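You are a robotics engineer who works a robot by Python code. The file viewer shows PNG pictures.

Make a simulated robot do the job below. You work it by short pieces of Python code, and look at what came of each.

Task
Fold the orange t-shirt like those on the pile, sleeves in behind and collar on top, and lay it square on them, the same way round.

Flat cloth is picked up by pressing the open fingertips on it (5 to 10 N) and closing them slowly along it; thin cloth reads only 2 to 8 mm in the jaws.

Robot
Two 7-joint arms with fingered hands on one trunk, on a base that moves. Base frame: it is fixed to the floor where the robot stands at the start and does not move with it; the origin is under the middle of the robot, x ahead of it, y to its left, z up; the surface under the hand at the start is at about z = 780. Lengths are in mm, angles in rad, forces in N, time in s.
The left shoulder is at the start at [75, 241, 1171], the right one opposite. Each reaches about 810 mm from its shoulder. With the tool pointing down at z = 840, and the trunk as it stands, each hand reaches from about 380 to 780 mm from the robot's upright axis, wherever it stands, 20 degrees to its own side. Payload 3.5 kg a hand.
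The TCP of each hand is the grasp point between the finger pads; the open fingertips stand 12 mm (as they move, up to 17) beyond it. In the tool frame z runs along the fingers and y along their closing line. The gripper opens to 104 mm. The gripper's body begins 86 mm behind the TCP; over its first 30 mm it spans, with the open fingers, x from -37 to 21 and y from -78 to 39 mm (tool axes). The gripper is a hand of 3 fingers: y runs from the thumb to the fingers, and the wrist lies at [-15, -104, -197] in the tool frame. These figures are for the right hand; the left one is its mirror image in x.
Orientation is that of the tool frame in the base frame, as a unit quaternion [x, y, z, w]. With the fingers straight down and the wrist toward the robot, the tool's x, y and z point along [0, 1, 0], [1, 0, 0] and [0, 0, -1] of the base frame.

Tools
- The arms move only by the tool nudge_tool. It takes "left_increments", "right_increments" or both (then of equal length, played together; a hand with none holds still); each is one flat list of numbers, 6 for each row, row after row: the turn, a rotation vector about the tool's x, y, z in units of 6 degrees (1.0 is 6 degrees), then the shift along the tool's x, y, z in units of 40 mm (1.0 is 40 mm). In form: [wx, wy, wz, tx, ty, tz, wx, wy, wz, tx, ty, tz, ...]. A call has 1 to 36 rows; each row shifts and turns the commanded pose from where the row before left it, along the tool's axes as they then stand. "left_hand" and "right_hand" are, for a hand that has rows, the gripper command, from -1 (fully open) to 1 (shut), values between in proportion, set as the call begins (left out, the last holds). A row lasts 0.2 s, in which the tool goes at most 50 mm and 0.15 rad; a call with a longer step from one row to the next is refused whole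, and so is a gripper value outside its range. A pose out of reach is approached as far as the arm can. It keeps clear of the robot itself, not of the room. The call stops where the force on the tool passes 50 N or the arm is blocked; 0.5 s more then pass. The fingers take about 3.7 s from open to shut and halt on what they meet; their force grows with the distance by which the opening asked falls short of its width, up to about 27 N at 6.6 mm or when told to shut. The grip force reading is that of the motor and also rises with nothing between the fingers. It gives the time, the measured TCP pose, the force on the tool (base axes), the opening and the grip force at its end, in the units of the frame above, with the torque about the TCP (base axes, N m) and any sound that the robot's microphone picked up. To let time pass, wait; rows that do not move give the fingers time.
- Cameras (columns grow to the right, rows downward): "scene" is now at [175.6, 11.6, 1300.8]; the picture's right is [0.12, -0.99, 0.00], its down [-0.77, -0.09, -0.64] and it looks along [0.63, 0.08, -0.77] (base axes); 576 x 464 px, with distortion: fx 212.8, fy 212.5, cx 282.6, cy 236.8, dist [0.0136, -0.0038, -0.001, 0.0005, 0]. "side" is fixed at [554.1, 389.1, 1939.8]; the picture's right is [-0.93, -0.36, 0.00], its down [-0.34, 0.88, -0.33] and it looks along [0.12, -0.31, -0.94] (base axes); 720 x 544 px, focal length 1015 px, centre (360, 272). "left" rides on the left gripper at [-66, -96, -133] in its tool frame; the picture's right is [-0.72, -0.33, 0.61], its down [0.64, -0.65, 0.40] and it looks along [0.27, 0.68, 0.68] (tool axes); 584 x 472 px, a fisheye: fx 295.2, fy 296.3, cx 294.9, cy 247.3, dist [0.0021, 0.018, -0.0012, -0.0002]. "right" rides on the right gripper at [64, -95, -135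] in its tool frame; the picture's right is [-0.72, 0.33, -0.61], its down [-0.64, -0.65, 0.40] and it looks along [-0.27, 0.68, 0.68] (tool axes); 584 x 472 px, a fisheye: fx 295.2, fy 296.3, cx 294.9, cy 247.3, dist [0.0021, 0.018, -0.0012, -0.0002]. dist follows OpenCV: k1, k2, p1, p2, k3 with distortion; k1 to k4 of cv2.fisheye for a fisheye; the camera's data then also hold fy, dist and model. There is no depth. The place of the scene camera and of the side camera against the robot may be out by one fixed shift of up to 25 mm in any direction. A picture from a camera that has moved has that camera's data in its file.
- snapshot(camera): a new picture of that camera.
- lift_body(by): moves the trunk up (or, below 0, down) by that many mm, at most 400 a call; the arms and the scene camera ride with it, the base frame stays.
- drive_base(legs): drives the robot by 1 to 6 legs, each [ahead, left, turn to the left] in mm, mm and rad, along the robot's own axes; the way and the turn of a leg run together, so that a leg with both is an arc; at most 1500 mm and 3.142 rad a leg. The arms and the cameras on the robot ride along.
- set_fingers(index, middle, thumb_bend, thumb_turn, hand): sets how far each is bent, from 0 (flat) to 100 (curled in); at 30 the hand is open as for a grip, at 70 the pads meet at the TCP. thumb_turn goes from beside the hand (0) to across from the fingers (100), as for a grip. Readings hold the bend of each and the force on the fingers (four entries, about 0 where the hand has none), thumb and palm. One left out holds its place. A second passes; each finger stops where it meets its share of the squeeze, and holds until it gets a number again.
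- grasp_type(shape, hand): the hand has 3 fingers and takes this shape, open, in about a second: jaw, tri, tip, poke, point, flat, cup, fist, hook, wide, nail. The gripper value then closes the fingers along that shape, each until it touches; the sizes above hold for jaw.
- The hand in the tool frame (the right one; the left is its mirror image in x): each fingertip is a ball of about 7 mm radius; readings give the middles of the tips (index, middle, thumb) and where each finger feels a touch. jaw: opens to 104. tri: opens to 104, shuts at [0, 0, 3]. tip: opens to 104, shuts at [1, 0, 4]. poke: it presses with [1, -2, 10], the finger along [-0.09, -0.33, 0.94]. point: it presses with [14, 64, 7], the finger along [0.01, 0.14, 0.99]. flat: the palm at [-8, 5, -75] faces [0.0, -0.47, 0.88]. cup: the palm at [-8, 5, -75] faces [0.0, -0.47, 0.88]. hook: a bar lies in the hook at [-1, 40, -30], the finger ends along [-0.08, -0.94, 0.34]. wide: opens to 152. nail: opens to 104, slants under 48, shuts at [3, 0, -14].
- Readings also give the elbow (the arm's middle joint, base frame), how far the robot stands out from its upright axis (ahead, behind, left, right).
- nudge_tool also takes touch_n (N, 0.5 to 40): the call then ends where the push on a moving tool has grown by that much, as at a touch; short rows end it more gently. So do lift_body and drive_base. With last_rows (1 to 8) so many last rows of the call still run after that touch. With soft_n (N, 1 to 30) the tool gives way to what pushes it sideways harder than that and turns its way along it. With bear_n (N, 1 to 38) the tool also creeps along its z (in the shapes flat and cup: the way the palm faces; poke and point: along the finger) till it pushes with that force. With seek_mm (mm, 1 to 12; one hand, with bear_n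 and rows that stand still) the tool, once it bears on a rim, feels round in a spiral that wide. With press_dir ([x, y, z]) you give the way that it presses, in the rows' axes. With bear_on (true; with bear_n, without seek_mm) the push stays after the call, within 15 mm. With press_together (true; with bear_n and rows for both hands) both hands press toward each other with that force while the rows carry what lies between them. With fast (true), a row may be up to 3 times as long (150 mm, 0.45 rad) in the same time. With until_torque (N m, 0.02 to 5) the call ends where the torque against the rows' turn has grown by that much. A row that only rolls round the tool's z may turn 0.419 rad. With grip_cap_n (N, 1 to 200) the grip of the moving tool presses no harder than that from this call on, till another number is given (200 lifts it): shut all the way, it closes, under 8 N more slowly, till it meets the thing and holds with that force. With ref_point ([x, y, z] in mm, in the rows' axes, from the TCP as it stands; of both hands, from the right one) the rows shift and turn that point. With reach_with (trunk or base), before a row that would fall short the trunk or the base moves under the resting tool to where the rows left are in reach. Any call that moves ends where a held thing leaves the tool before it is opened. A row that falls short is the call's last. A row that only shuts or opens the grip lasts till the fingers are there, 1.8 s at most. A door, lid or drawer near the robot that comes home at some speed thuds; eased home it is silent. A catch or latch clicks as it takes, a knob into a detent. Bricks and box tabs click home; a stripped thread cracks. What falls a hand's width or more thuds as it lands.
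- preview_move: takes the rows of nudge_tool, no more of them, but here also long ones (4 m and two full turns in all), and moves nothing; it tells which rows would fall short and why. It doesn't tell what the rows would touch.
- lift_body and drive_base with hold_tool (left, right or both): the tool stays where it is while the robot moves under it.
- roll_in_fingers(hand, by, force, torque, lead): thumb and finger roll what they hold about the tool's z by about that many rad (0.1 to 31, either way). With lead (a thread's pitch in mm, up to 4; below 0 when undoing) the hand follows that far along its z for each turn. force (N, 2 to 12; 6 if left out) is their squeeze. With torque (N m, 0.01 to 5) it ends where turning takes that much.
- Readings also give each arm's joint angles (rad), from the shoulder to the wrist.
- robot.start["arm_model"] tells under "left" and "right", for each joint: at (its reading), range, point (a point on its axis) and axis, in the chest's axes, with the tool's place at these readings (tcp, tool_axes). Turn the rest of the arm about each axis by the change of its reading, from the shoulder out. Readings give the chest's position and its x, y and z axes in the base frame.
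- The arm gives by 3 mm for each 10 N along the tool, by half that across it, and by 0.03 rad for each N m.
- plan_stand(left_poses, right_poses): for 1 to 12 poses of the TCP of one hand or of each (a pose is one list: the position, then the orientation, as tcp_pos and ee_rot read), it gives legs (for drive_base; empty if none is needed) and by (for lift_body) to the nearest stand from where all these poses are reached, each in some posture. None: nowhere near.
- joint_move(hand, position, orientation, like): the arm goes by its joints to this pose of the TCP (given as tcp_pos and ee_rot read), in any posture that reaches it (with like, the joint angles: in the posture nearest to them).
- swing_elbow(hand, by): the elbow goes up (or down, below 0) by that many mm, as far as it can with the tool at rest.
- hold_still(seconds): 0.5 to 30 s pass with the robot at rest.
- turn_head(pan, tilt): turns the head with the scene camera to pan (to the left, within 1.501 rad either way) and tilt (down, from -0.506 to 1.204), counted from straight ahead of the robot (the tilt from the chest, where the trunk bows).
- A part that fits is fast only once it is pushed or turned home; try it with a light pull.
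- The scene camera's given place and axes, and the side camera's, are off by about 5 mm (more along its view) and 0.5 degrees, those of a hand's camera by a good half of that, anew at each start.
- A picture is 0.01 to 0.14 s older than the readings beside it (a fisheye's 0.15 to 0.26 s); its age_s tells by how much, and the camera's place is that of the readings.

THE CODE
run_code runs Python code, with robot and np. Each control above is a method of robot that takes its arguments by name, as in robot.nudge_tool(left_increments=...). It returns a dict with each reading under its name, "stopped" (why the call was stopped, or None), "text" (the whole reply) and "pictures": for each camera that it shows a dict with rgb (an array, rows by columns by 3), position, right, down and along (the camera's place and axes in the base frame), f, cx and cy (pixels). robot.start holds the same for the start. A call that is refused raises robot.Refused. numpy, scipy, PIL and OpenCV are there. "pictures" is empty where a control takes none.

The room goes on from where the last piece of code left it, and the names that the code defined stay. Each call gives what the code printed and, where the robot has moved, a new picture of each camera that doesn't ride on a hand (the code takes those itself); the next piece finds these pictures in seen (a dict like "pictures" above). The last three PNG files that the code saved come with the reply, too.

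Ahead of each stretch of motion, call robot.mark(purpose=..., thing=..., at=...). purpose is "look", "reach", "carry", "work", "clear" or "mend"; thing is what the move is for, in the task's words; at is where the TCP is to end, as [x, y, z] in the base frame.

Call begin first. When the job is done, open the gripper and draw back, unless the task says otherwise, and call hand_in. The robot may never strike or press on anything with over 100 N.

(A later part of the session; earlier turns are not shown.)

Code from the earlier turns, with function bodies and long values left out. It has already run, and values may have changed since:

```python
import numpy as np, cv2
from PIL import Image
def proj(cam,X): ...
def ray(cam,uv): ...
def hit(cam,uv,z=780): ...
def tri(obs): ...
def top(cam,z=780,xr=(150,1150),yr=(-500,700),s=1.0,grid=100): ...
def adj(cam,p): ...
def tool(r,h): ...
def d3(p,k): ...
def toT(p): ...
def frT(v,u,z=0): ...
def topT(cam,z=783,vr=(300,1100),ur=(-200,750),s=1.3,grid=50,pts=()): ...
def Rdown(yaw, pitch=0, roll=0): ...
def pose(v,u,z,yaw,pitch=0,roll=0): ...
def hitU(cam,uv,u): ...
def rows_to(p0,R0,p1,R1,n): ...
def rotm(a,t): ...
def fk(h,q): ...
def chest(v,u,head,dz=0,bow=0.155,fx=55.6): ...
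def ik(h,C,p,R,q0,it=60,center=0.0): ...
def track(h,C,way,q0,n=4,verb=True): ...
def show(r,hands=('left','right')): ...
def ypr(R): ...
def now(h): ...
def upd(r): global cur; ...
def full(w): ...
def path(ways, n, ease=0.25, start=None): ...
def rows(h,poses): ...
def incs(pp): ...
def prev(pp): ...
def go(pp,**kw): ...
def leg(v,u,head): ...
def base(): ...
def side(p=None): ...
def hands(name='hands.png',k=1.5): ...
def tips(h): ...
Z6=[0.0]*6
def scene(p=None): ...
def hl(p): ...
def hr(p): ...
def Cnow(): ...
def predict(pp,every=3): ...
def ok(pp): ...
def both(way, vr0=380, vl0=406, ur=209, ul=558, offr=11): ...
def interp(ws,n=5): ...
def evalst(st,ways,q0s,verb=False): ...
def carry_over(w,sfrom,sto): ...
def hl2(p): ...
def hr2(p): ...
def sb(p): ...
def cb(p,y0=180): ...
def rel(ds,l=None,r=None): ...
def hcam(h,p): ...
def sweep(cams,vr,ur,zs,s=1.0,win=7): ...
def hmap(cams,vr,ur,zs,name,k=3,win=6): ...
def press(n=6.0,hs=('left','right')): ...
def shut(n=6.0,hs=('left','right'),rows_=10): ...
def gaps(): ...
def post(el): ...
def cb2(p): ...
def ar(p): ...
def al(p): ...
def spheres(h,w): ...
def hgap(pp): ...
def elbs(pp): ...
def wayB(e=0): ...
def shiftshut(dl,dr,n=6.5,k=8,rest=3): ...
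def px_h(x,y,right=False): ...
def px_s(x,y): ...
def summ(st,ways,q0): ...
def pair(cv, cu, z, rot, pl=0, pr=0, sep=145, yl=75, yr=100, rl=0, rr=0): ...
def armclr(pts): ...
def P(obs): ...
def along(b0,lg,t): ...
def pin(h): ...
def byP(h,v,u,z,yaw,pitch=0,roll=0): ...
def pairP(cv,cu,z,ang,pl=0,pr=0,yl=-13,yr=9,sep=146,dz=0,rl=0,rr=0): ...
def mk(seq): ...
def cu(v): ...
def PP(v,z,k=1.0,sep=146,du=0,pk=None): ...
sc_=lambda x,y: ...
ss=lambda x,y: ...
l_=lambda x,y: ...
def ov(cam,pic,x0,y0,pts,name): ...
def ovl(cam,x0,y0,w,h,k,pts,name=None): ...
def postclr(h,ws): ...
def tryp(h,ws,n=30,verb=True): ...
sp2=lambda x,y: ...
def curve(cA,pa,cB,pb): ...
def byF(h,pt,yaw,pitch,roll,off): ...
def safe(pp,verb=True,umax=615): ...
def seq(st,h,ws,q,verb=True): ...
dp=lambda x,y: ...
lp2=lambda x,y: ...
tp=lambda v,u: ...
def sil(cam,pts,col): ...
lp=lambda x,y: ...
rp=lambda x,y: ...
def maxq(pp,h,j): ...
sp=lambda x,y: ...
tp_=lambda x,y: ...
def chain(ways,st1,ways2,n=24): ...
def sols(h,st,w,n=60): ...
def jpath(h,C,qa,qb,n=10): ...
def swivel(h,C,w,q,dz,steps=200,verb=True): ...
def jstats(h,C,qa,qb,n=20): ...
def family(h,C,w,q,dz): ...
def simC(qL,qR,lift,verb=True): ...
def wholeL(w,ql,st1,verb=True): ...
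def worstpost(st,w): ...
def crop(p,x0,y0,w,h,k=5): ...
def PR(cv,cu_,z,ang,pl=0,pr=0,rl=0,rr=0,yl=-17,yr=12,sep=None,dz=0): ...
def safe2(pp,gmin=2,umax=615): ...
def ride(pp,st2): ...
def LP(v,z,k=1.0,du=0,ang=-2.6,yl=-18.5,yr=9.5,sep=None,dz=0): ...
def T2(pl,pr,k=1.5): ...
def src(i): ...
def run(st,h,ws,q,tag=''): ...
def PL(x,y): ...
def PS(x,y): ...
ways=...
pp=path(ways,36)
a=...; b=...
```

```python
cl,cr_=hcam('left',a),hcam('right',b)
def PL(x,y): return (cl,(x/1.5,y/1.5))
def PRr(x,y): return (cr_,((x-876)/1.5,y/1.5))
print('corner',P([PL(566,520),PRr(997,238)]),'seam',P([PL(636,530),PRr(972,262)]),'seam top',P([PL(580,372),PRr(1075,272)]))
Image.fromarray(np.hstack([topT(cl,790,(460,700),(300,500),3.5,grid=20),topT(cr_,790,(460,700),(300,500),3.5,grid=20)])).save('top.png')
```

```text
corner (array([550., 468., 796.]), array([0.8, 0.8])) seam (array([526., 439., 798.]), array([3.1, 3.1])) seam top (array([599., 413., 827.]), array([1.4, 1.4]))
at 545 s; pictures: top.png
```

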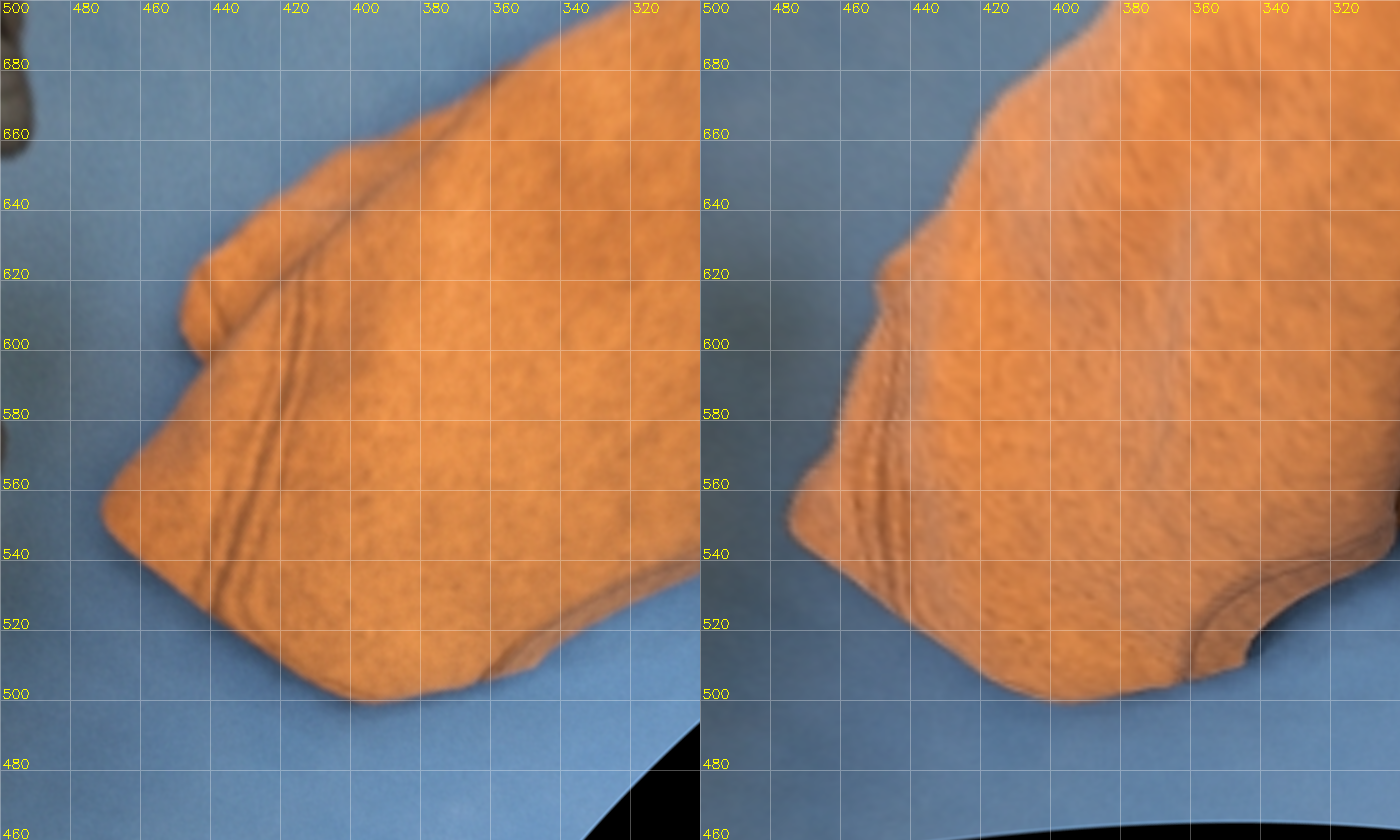

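```python
pp=path({'left':[(546,444,845,36,0,0),(541.5,438.5,799,45,0,0)]},10)
if safe2(pp):
    robot.mark(purpose='mend',thing='orange t-shirt',at=[float(x) for x in frT(541.5,438.5,795)])
    go(pp,left_hand=0.36);press(6.5,('left',));a,b=hands('h0.png');print(np.round(tips('left')))
```

```text
left ik 0 maxu 587 handu 528 armpost 546 handpost 449 minz 996 elb [ 282.  553. 1125.] [ 1.57  0.82 -1.98  1.9   0.61 -1.28  1.94]
hgap 88 reach True => safe True
t 547.7 stopped None
  left [541.5 438.  798.7] ypr [44.7 -0.  -0.2] F [0.1, 0.1, 0.4] w 33.0 gf 0.1 elb [ 281.  553. 1125.] q [ 1.57  0.82 -1.98  1.9   0.6  -1.28  1.94]
  right [624.7 235.5 935.3] ypr [40.1 10.1 -0.1] F [-0.7, 0.8, 0.6] w 0.0 gf 27.2 elb [ 548. -140. 1148.] q [ 1.66  0.28 -1.69  1.74  0.7  -1.11  1.28]
t 549.0 stopped None
  left [542.6 437.9 794.7] ypr [44.7  0.4 -0.4] F [-1.5, 0.7, 8.4] w 32.0 gf 0.0 elb [ 283.  551. 1122.] q [ 1.56  0.82 -1.98  1.89  0.58 -1.27  1.95]
  right [624.2 235.3 935.4] ypr [40.1 10.1 -0.1] F [-0.4, 0.9, 0.7] w 0.0 gf 26.8 elb [ 548. -140. 1148.] q [ 1.66  0.28 -1.69  1.74  0.7  -1.1   1.28]
[[562. 449. 791.]
 [551. 462. 791.]
 [525. 421. 792.]]
at 549 s; pictures: scene, side, h0.png
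```

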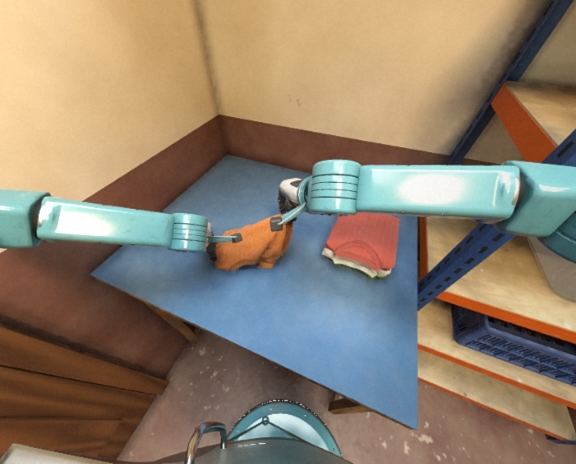

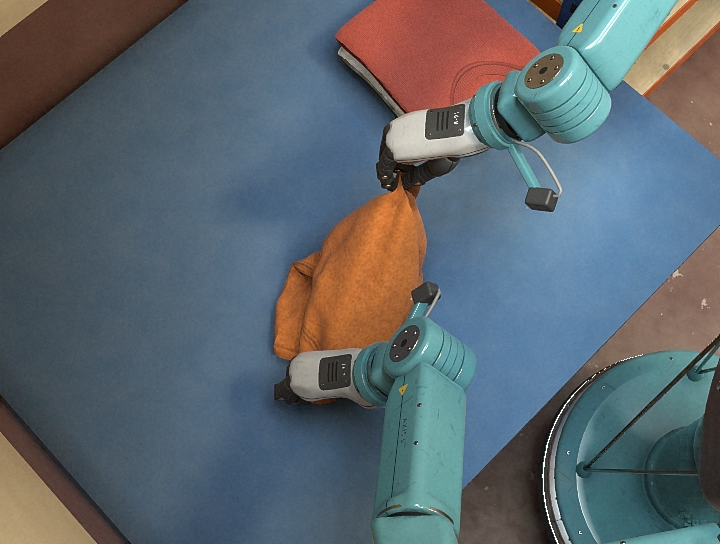

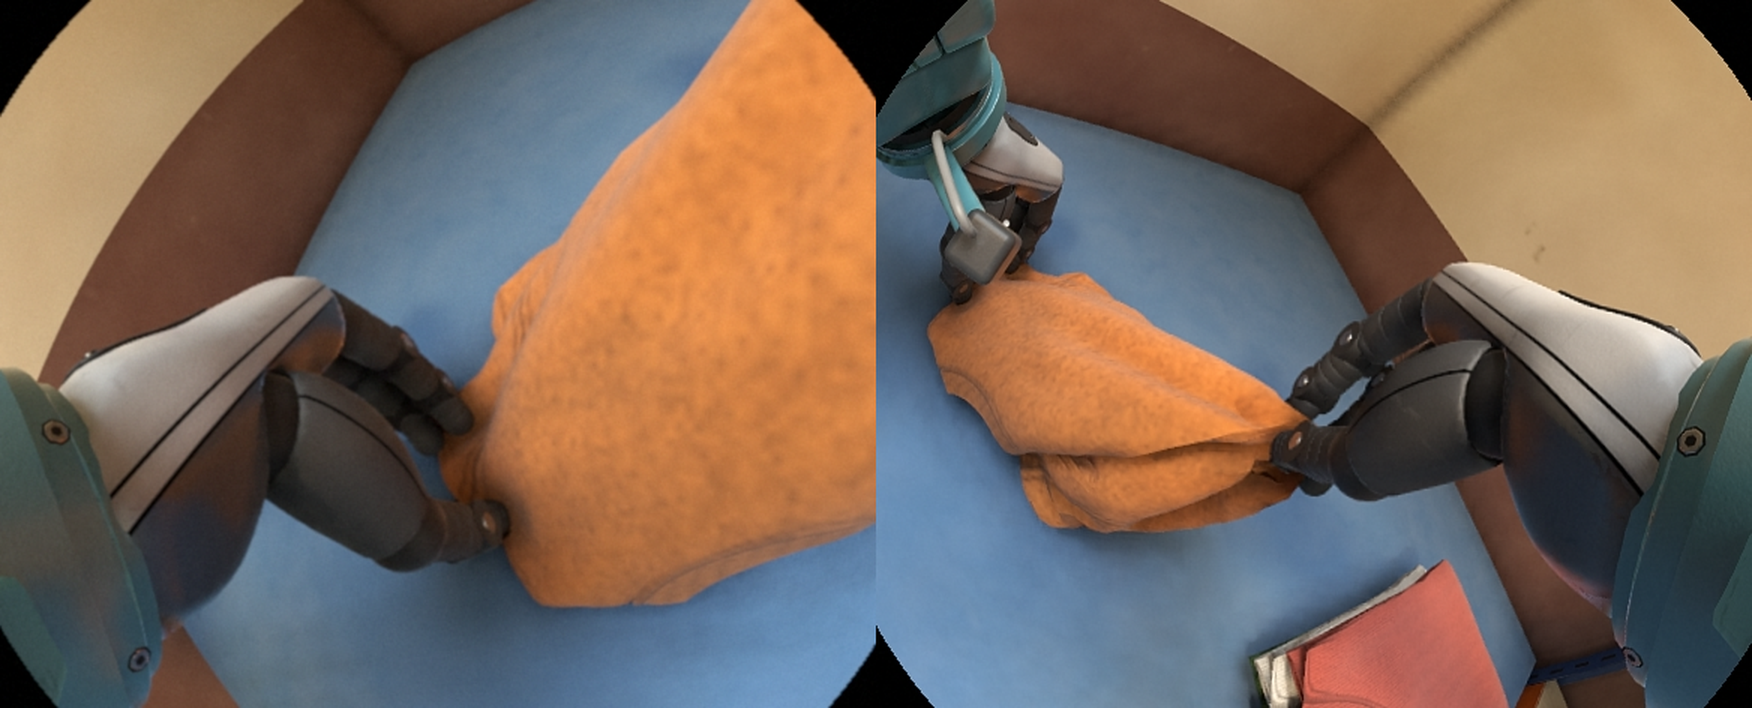

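```python
shut(6.5,('left',),8);a,b=hands('h0.png')
Image.fromarray(crop(a,220,200,200,200,5)).save('z1.png')
```

```text
t 552.8 stopped None
  left [542.1 437.8 793.4] ypr [44.7  0.2 -0.3] F [-0.3, 0.6, 5.6] w 1.0 gf 27.4 elb [ 283.  552. 1121.] q [ 1.55  0.82 -1.97  1.89  0.59 -1.27  1.95]
  right [624.4 235.4 935.3] ypr [40.1 10.1 -0.1] F [-0.5, 1.1, 0.6] w 0.0 gf 27.1 elb [ 548. -140. 1148.] q [ 1.66  0.28 -1.69  1.74  0.7  -1.11  1.28]
  left [[-6.1, 14.1, 1.7], [10.8, 0.0, 3.4], [-2.2, -1.1, 1.9]] gaps [ 1.7 -0.9]
  right [[8.6, 11.7, 3.8], [-9.8, -4.8, 2.4], [4.8, -1.3, 1.2]] gaps [-0.2  1.1]
at 553 s; pictures: scene, side, h0.png, z1.png
```

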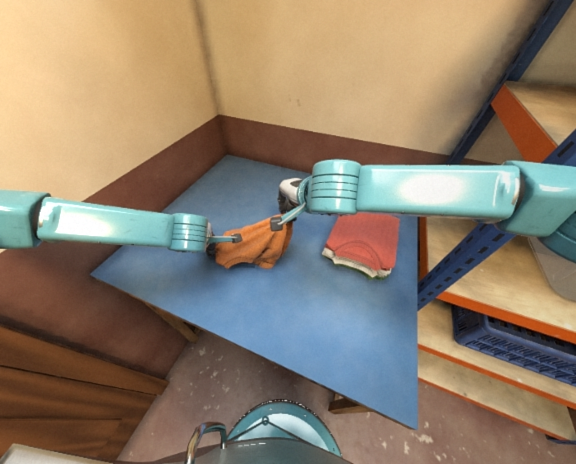

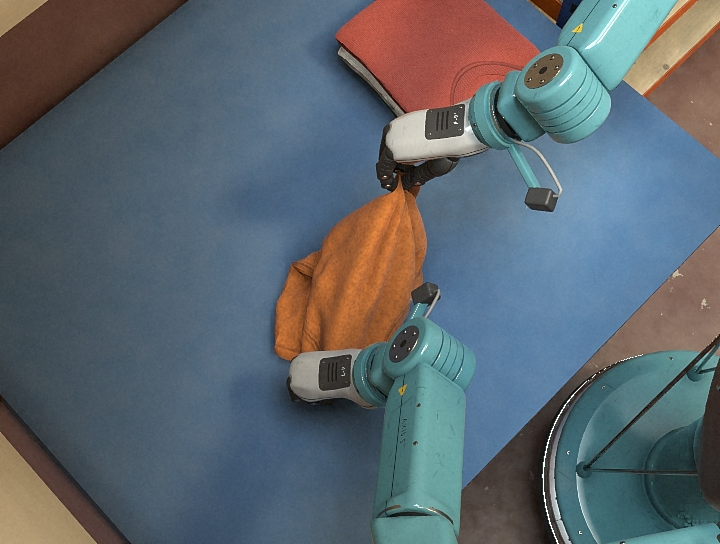

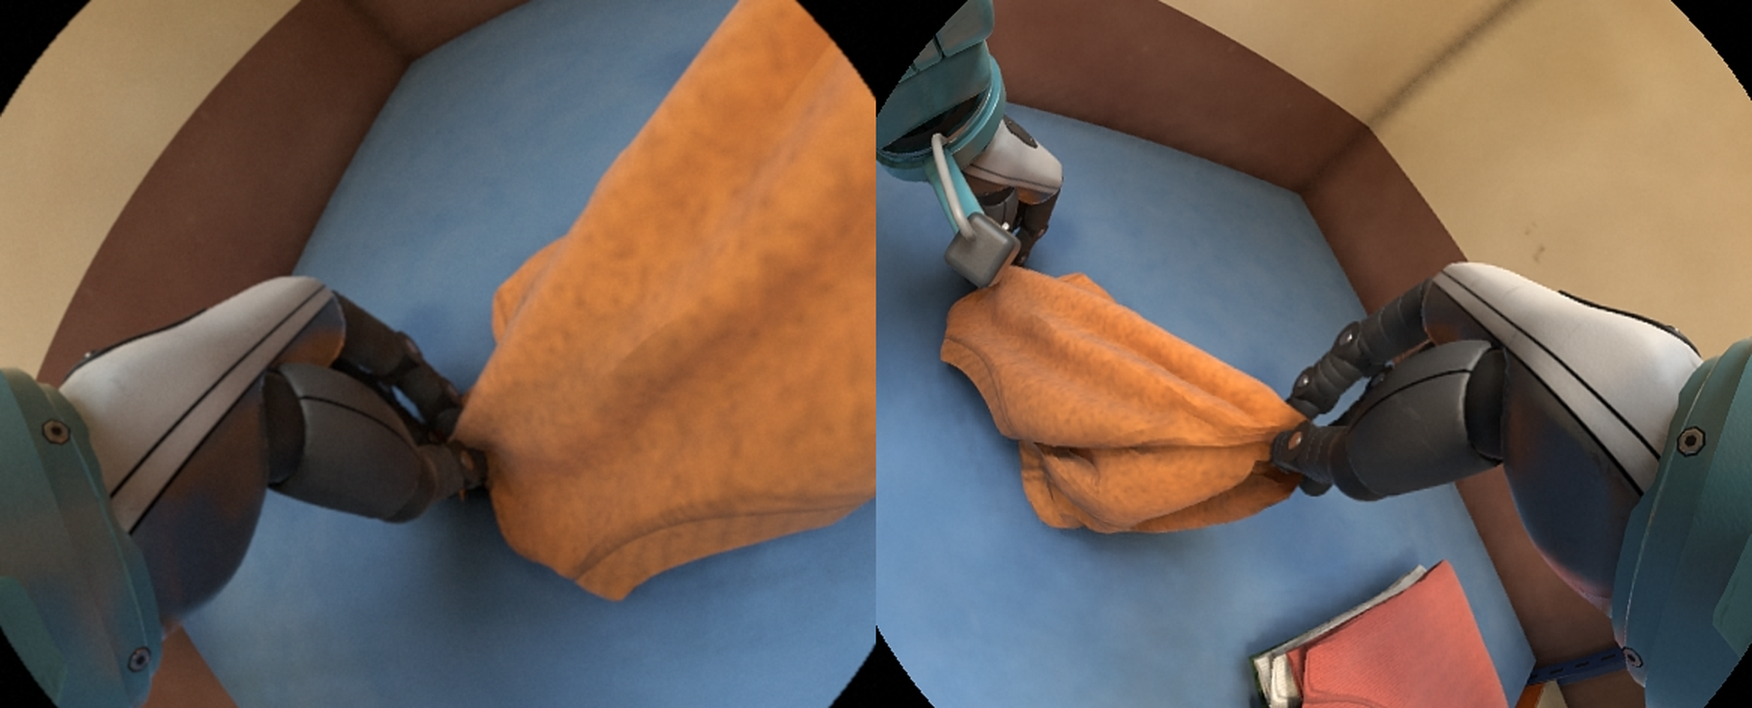

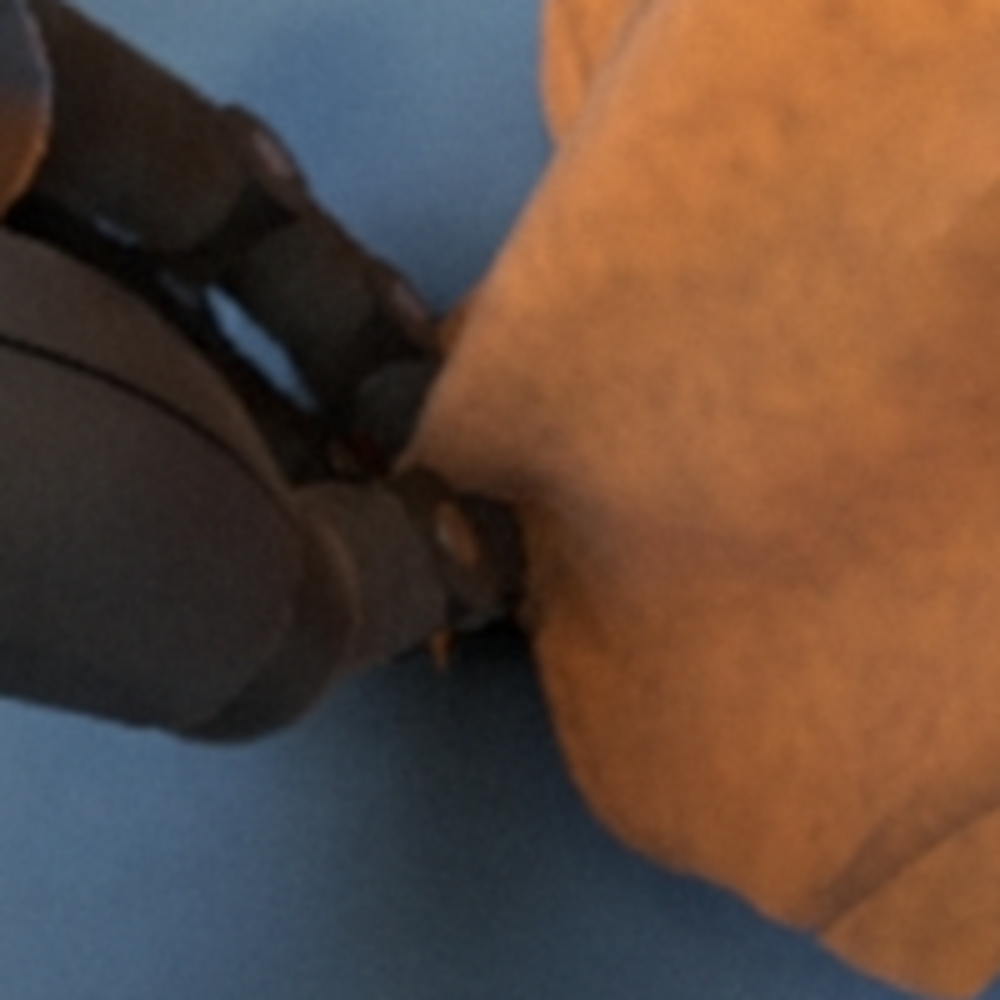

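```python
ways={'left':[(548,445,830,42,2,0),(585,468,930,28,10,0),(690,482,1135,8,25,0)],'right':[(626,231,945,39,11,0),(645,222,1000,33,16,0),(690,224,1135,20,25,0)]}
pp=path(ways,22);print(np.linalg.norm(pp['left'][:,:3]-pp['right'][:,:3],axis=1).round(0))
if safe2(pp):
    robot.mark(purpose='mend',thing='orange t-shirt',at=[float(x) for x in frT(690,482,1135)])
    go(pp);gaps();a,b=hands('h0.png')
    sc=robot.snapshot(camera='scene')['pictures']['scene'];Image.fromarray(crop(sc,170,70,200,200,5)).save('z1.png')
```

```text
[259. 258. 256. 255. 255. 258. 260. 262. 263. 262. 261. 261. 260. 260.
 260. 259. 259. 259. 259. 258. 258. 258.]
left ik 0 maxu 580 handu 522 armpost 547 handpost 449 minz 995 elb [ 249.  565. 1243.] [ 2.12  0.92 -1.8   1.64  1.06 -0.79  0.88]
right ik 0 maxu 149 handu 273 armpost 102 handpost 239 minz 1112 elb [ 540. -129. 1239.] [ 1.95  0.23 -1.51  1.67  0.74 -1.43  1.4 ]
hgap 90 reach True => safe True
t 557.6 stopped None
  left [ 692.   483.3 1130.5] ypr [ 8.2 24.7 -0.1] F [0.9, 0.5, -0.9] w 0.0 gf 26.8 elb [ 251.  565. 1241.] q [ 2.1   0.92 -1.78  1.63  1.06 -0.79  0.87]
  right [ 690.8  223.8 1134.7] ypr [19.9 24.8  0.2] F [-0.1, 0.8, -0.6] w 0.0 gf 26.5 elb [ 540. -130. 1241.] q [ 1.95  0.23 -1.52  1.66  0.74 -1.42  1.4 ]
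  left [[-6.5, 16.6, 2.9], [10.1, -7.8, -0.6], [-1.8, 3.5, -0.3]] gaps [0.3 2.4]
  right [[8.6, 11.7, 3.8], [-10.4, -4.7, 1.2], [4.2, -1.2, 1.9]] gaps [-0.2  1. ]
at 558 s; pictures: scene, side, h0.png, z1.png
```

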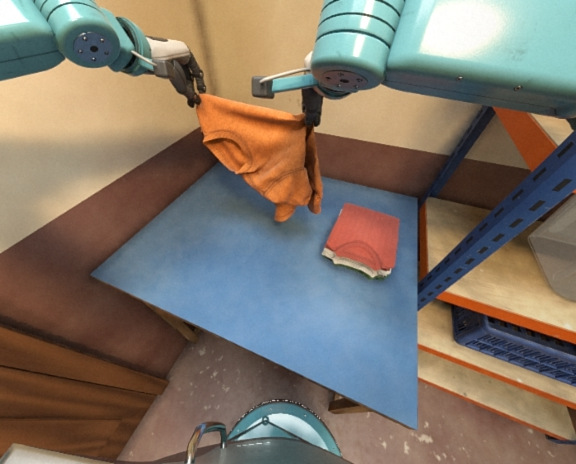

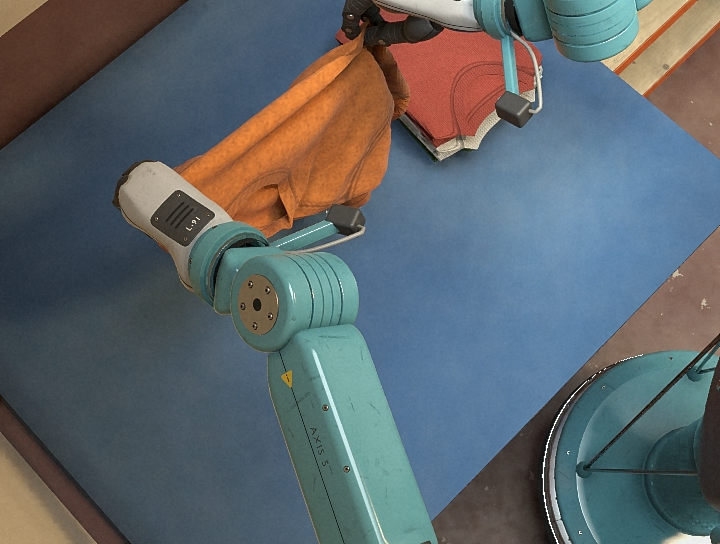

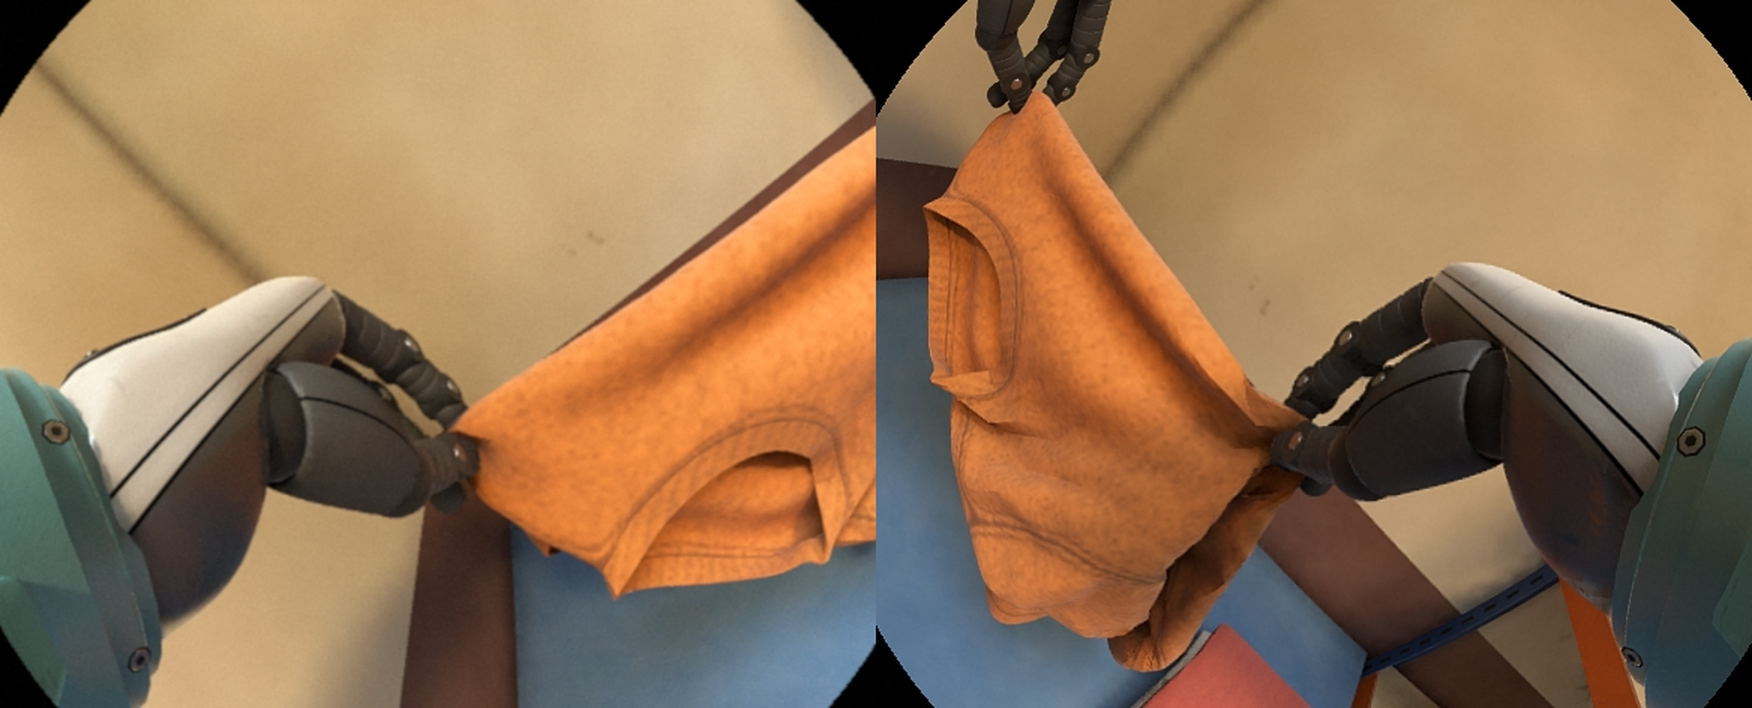

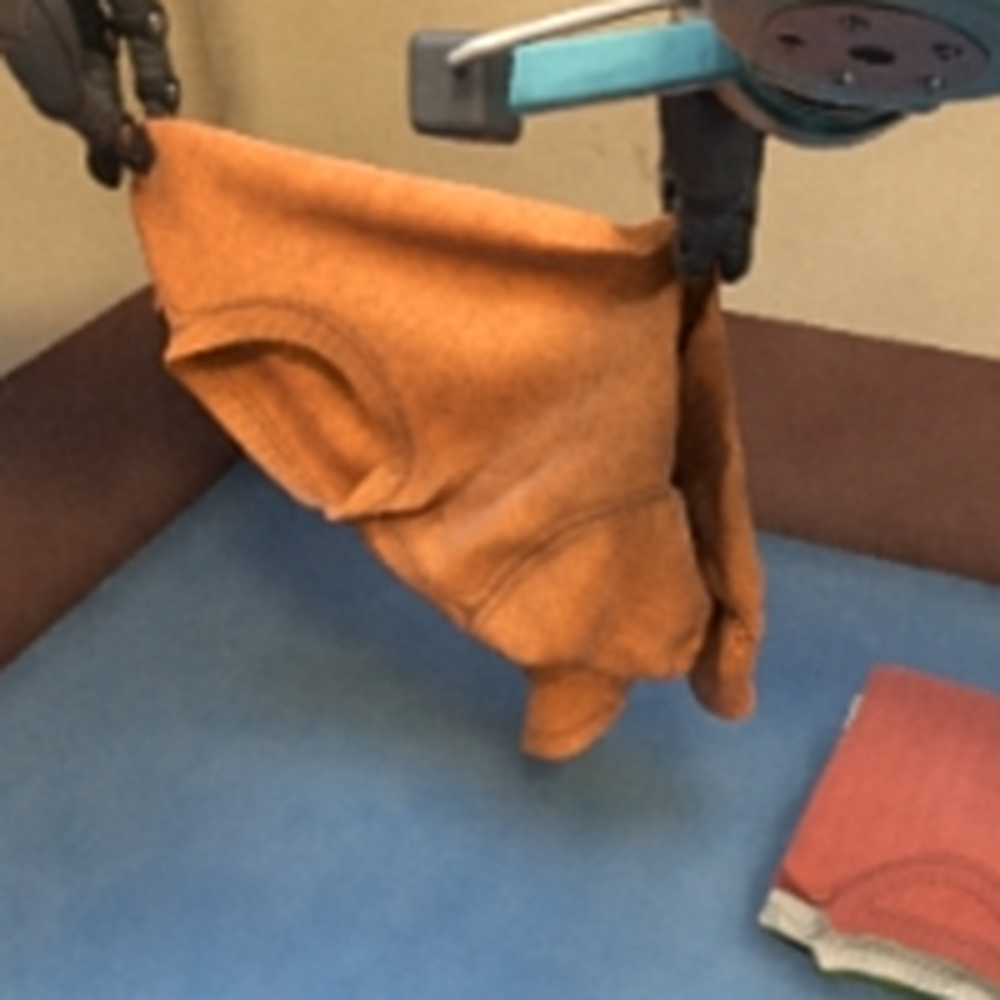

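```python
ways={'left':[(682,486,1090,8,22,0),(590,486,995,8,8,0),(500,486,905,8,-5,0),(445,486,860,8,-12,0)],'right':[(680,230,1094,20,22,0),(590,230,1000,22,10,0),(500,230,908,25,-4,0),(445,230,860,27,-12,0)]}
pp=path(ways,20)
if safe2(pp):
    go(pp);gaps();a,b=hands('h0.png')
    sd=side();Image.fromarray(topT(sd,790,(380,820),(100,600),2.2,grid=50)).save('top.png')
    sc=robot.snapshot(camera='scene')['pictures']['scene'];Image.fromarray(crop(sc,170,150,200,200,5)).save('z1.png')
```

```text
left ik 0 maxu 602 handu 542 armpost 624 handpost 517 minz 1075 elb [ 143.  602. 1171.] [ 1.85  1.33 -2.07  2.1   1.06 -0.91  0.84]
right ik 0 maxu 189 handu 281 armpost 109 handpost 260 minz 1075 elb [ 522.  -60. 1102.] [ 1.51 -0.01 -1.71  1.84  0.89 -1.54  1.69]
hgap 109 reach True => safe True
t 562.7 stopped None
  left [444.7 486.  860.3] ypr [  7.8 -12.2  -0.1] F [-0.5, -0.5, -0.3] w 0.0 gf 26.5 elb [ 143.  602. 1170.] q [ 1.84  1.33 -2.05  2.1   1.07 -0.92  0.83]
  right [445.  229.7 859.3] ypr [ 26.7 -12.1   0.1] F [0.3, 0.2, 0.3] w 0.0 gf 27.7 elb [ 522.  -61. 1100.] q [ 1.5  -0.   -1.71  1.84  0.88 -1.55  1.69]
  left [[-6.5, 16.6, 2.9], [10.1, -7.8, -0.6], [-1.8, 3.5, -0.3]] gaps [0.3 2.4]
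  right [[8.6, 11.7, 3.8], [-10.4, -4.7, 1.2], [5.5, -1.1, 2.0]] gaps [-0.7  2.3]
at 563 s; pictures: scene, side, h0.png, top.png, z1.png
```

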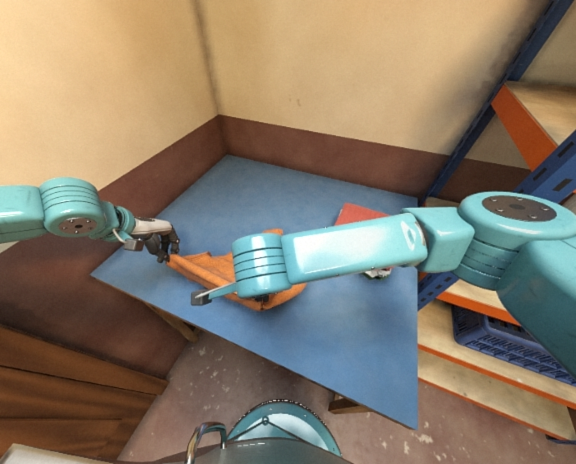

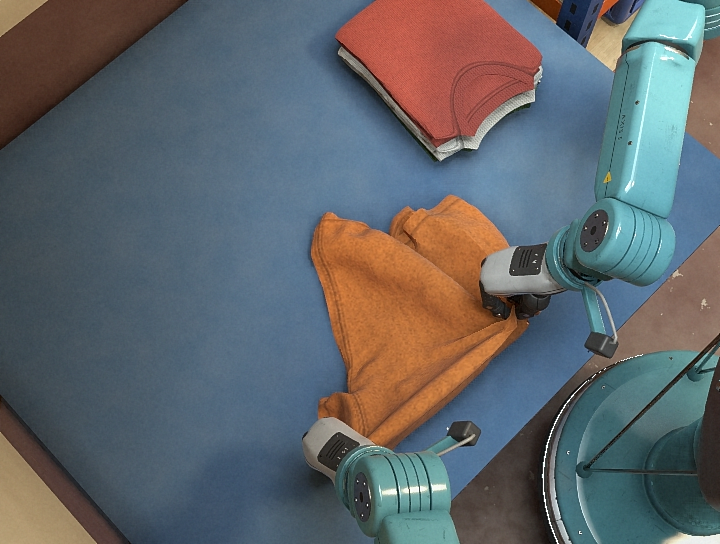

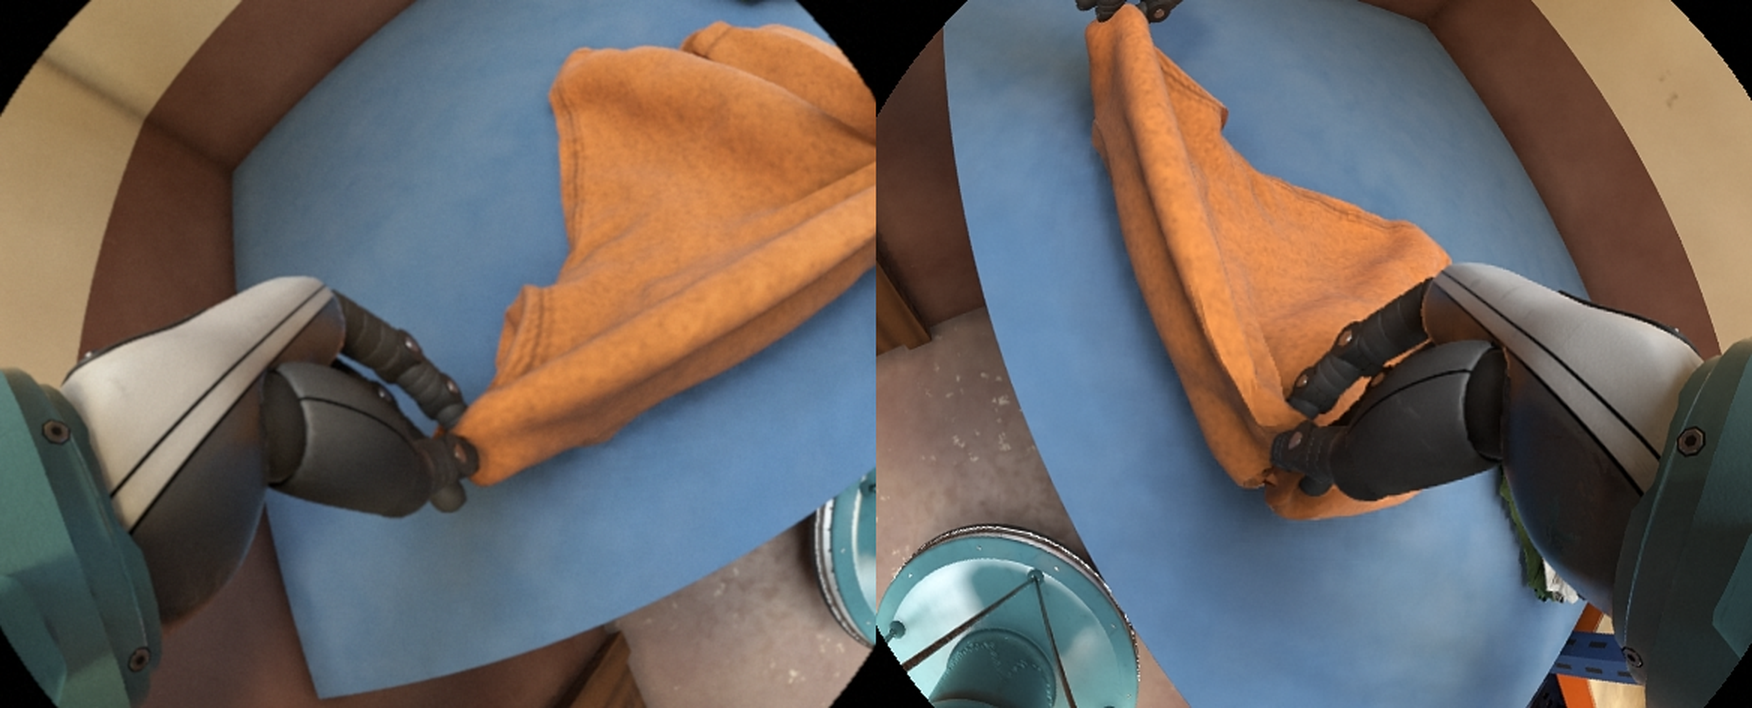

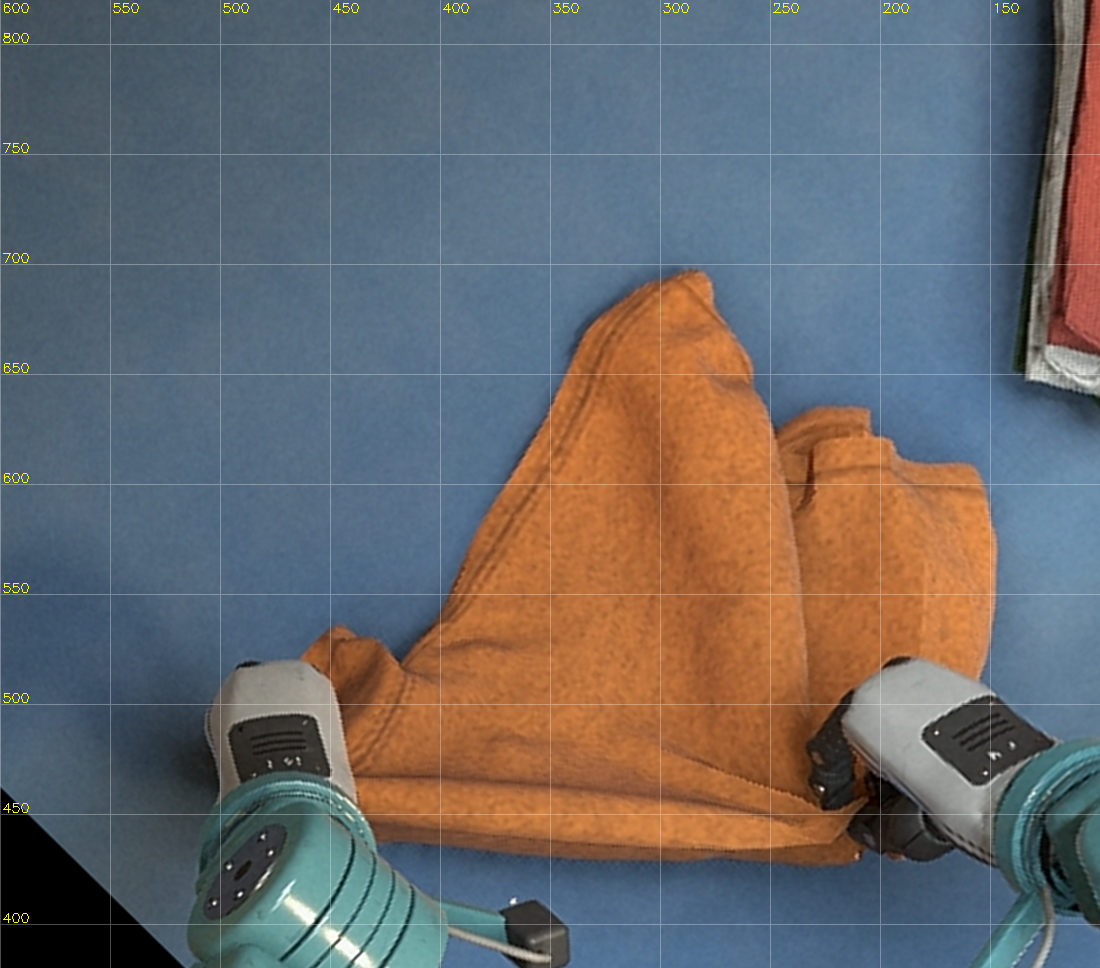

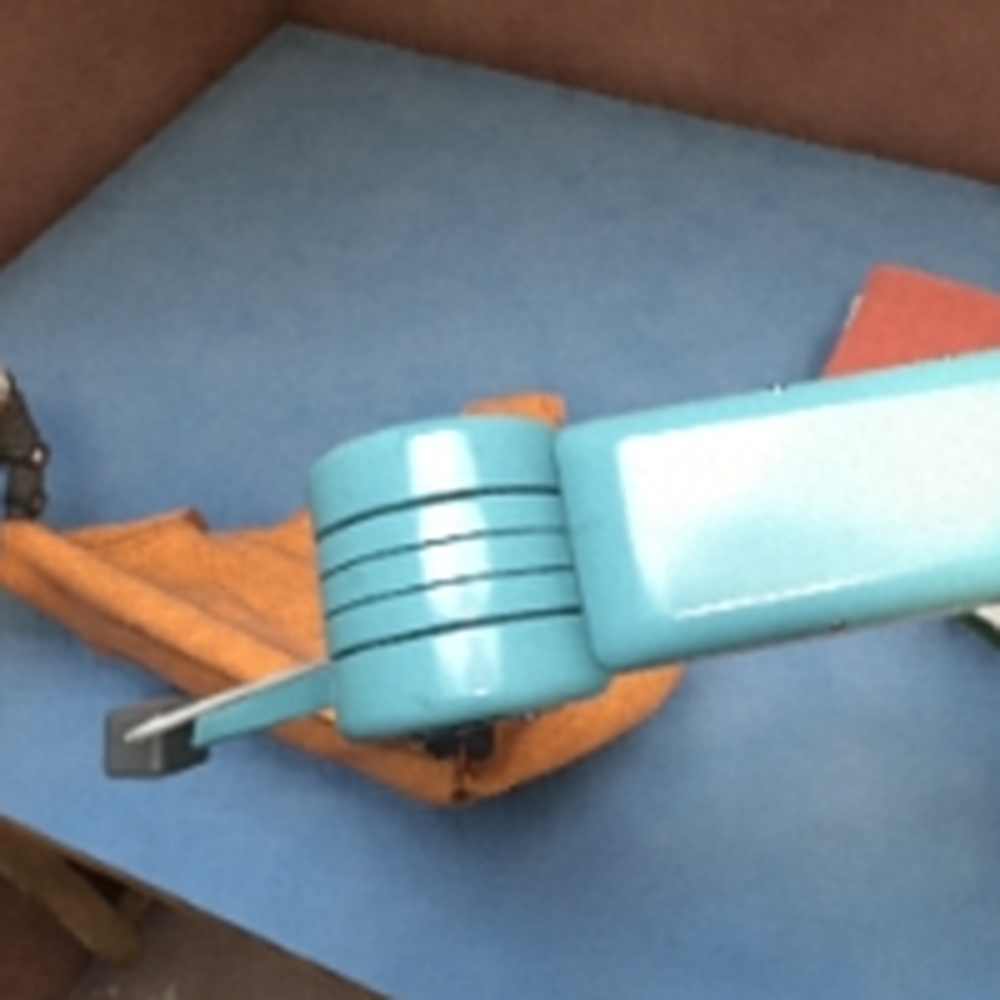

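```python
cl=hcam('left',a)
Image.fromarray(np.hstack([topT(sd,788,(560,720),(220,400),5,grid=20),topT(cl,788,(560,720),(220,400),5,grid=20)])).save('top2.png')
Image.fromarray(np.hstack([crop(sd,295,195,100,100,8),crop(a,350,15,100,100,8)])).save('z2.png')
```

```text
at 563 s; pictures: top2.png, z2.png
```

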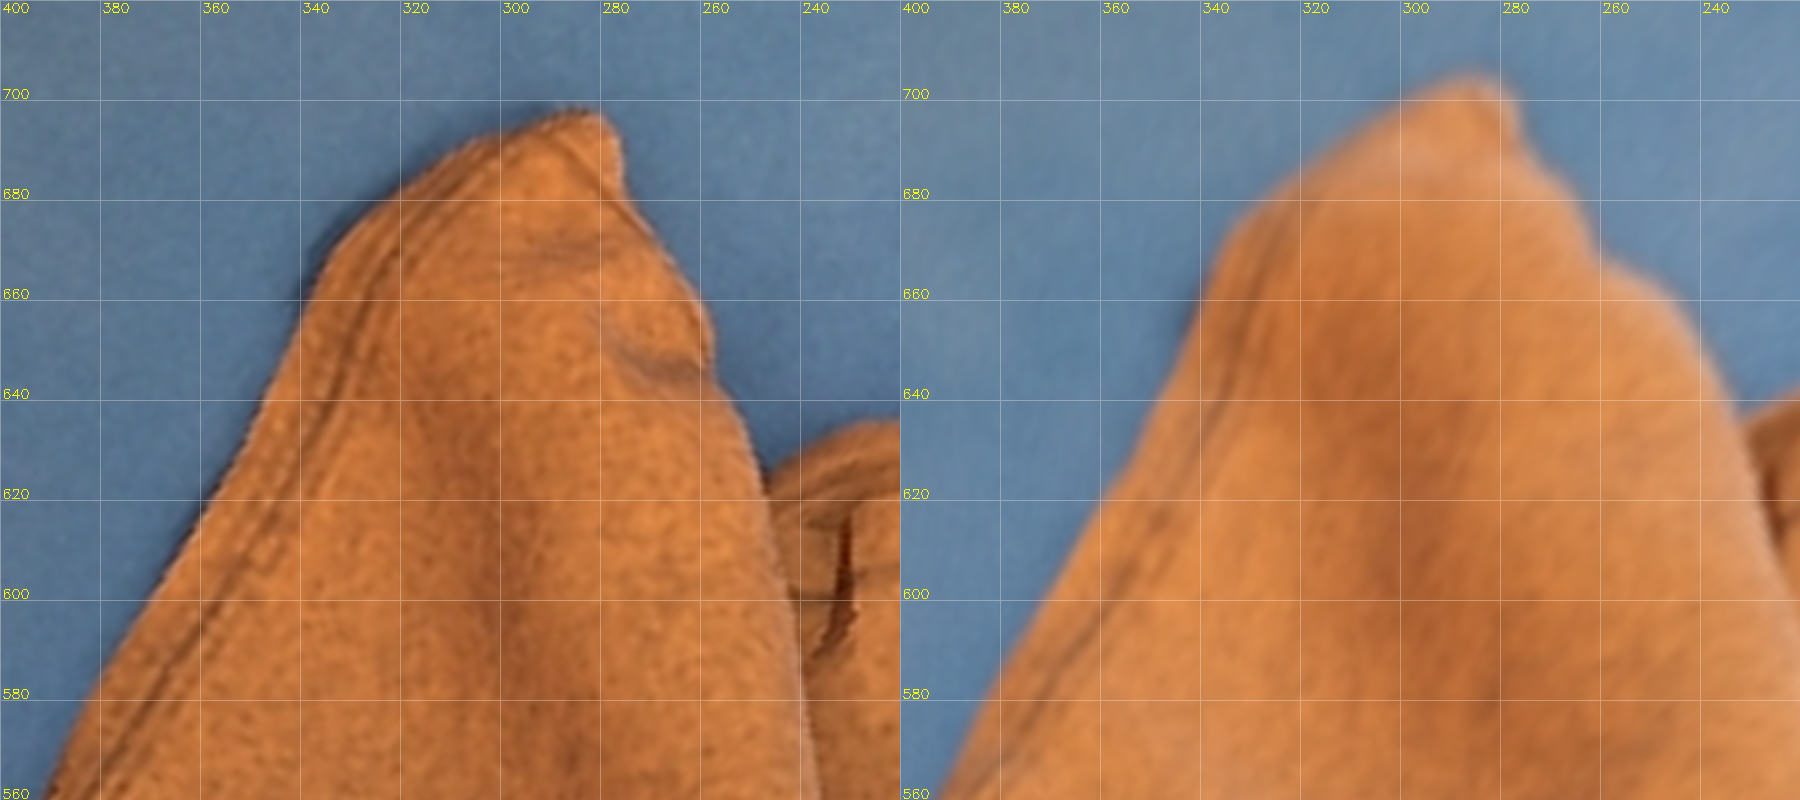

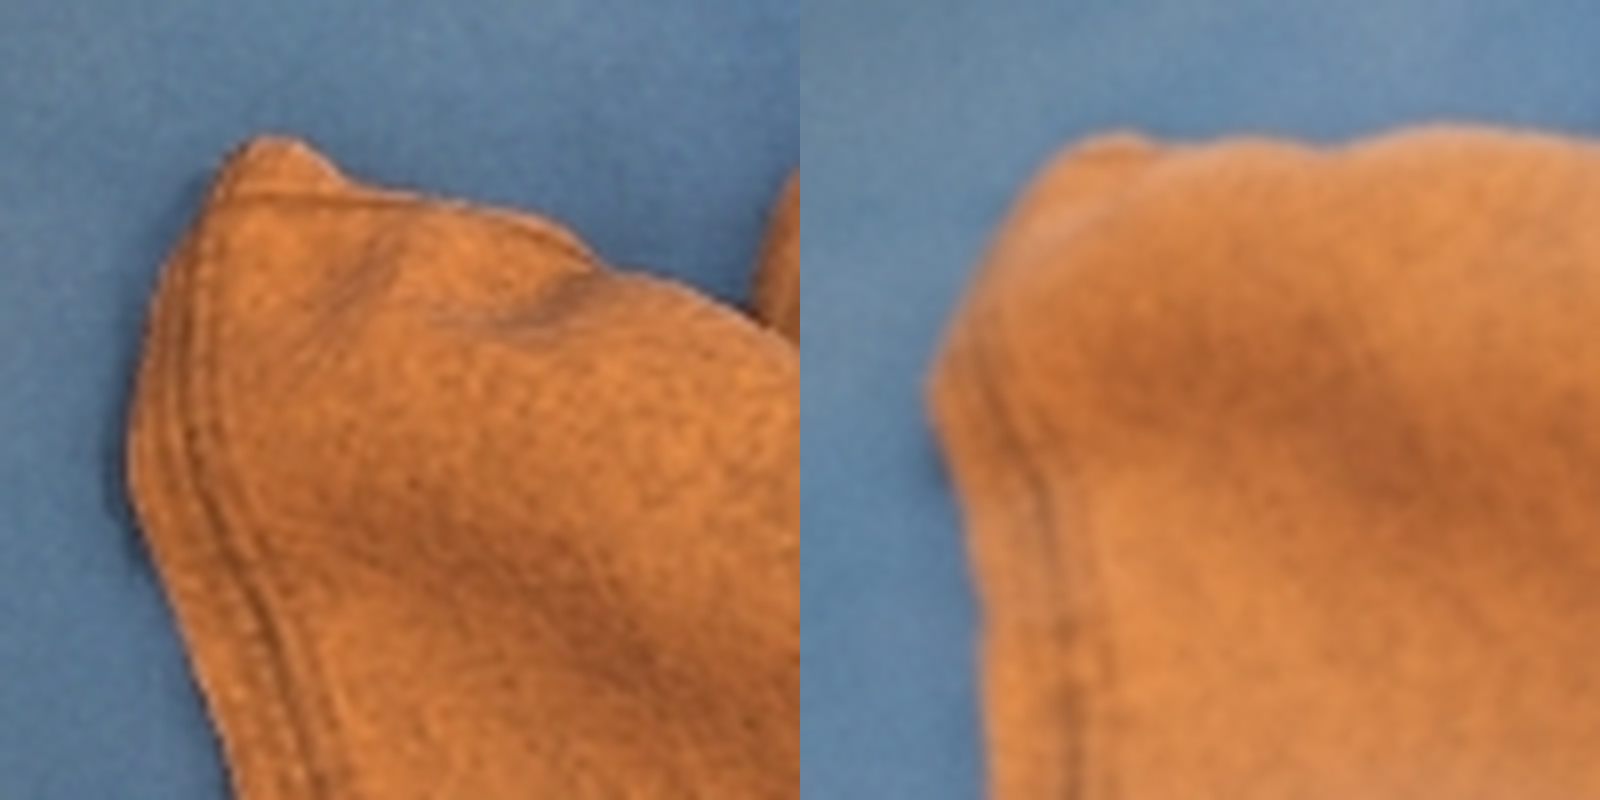

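```python
nR=now('right')
p1=path({'right':[nR+[0,0,6,0,0,0]]},4,ease=0)
p2=path({'right':[(455,228,900,28,-10,0),(580,255,890,33,-3,0),(660,286,835,35,0,0),(666,289,803,35,0,0)]},18,start={'right':p1['right'][-1]})
pp={'right':np.vstack([p1['right'],p2['right']])}
if safe2(pp):
    robot.mark(purpose='mend',thing='orange t-shirt',at=[float(x) for x in frT(666,289,795)])
    go(pp,right_hand=0.33);gaps();a,b=hands('h0.png');print(np.round(tips('right')))
    sd=side();Image.fromarray(topT(sd,790,(380,820),(100,600),2.2,grid=50)).save('top.png')
```

```text
right ik 0 maxu 217 handu 332 armpost 125 handpost 302 minz 1000 elb [ 507.  -39. 1079.] [ 1.43 -0.09 -1.72  0.97  0.83 -0.88  1.02]
hgap 109 reach True => safe True
t 567.8 stopped None
  left [444.6 485.9 860.5] ypr [  7.8 -12.2  -0.1] F [-0.6, -0.3, 0.0] w 0.0 gf 26.6 elb [ 143.  602. 1169.] q [ 1.84  1.33 -2.05  2.1   1.07 -0.92  0.83]
  right [666.7 289.7 804.1] ypr [35.2 -0.   0. ] F [-0.4, 0.5, 0.8] w 35.4 gf 0.0 elb [ 502.  -40. 1066.] q [ 1.37 -0.08 -1.61  0.96  0.75 -0.93  0.96]
  left [[-6.5, 16.6, 2.9], [10.1, -7.8, -0.6], [-1.8, 3.5, -0.3]] gaps [0.3 2.4]
  right [[6.4, 24.4, 4.5], [-10.7, 24.6, 3.5], [0.1, -25.2, 3.3]] gaps [36. 37.]
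[[683. 309. 800.]
 [693. 295. 801.]
 [646. 275. 801.]]
at 568 s; pictures: scene, side, h0.png, top.png
```

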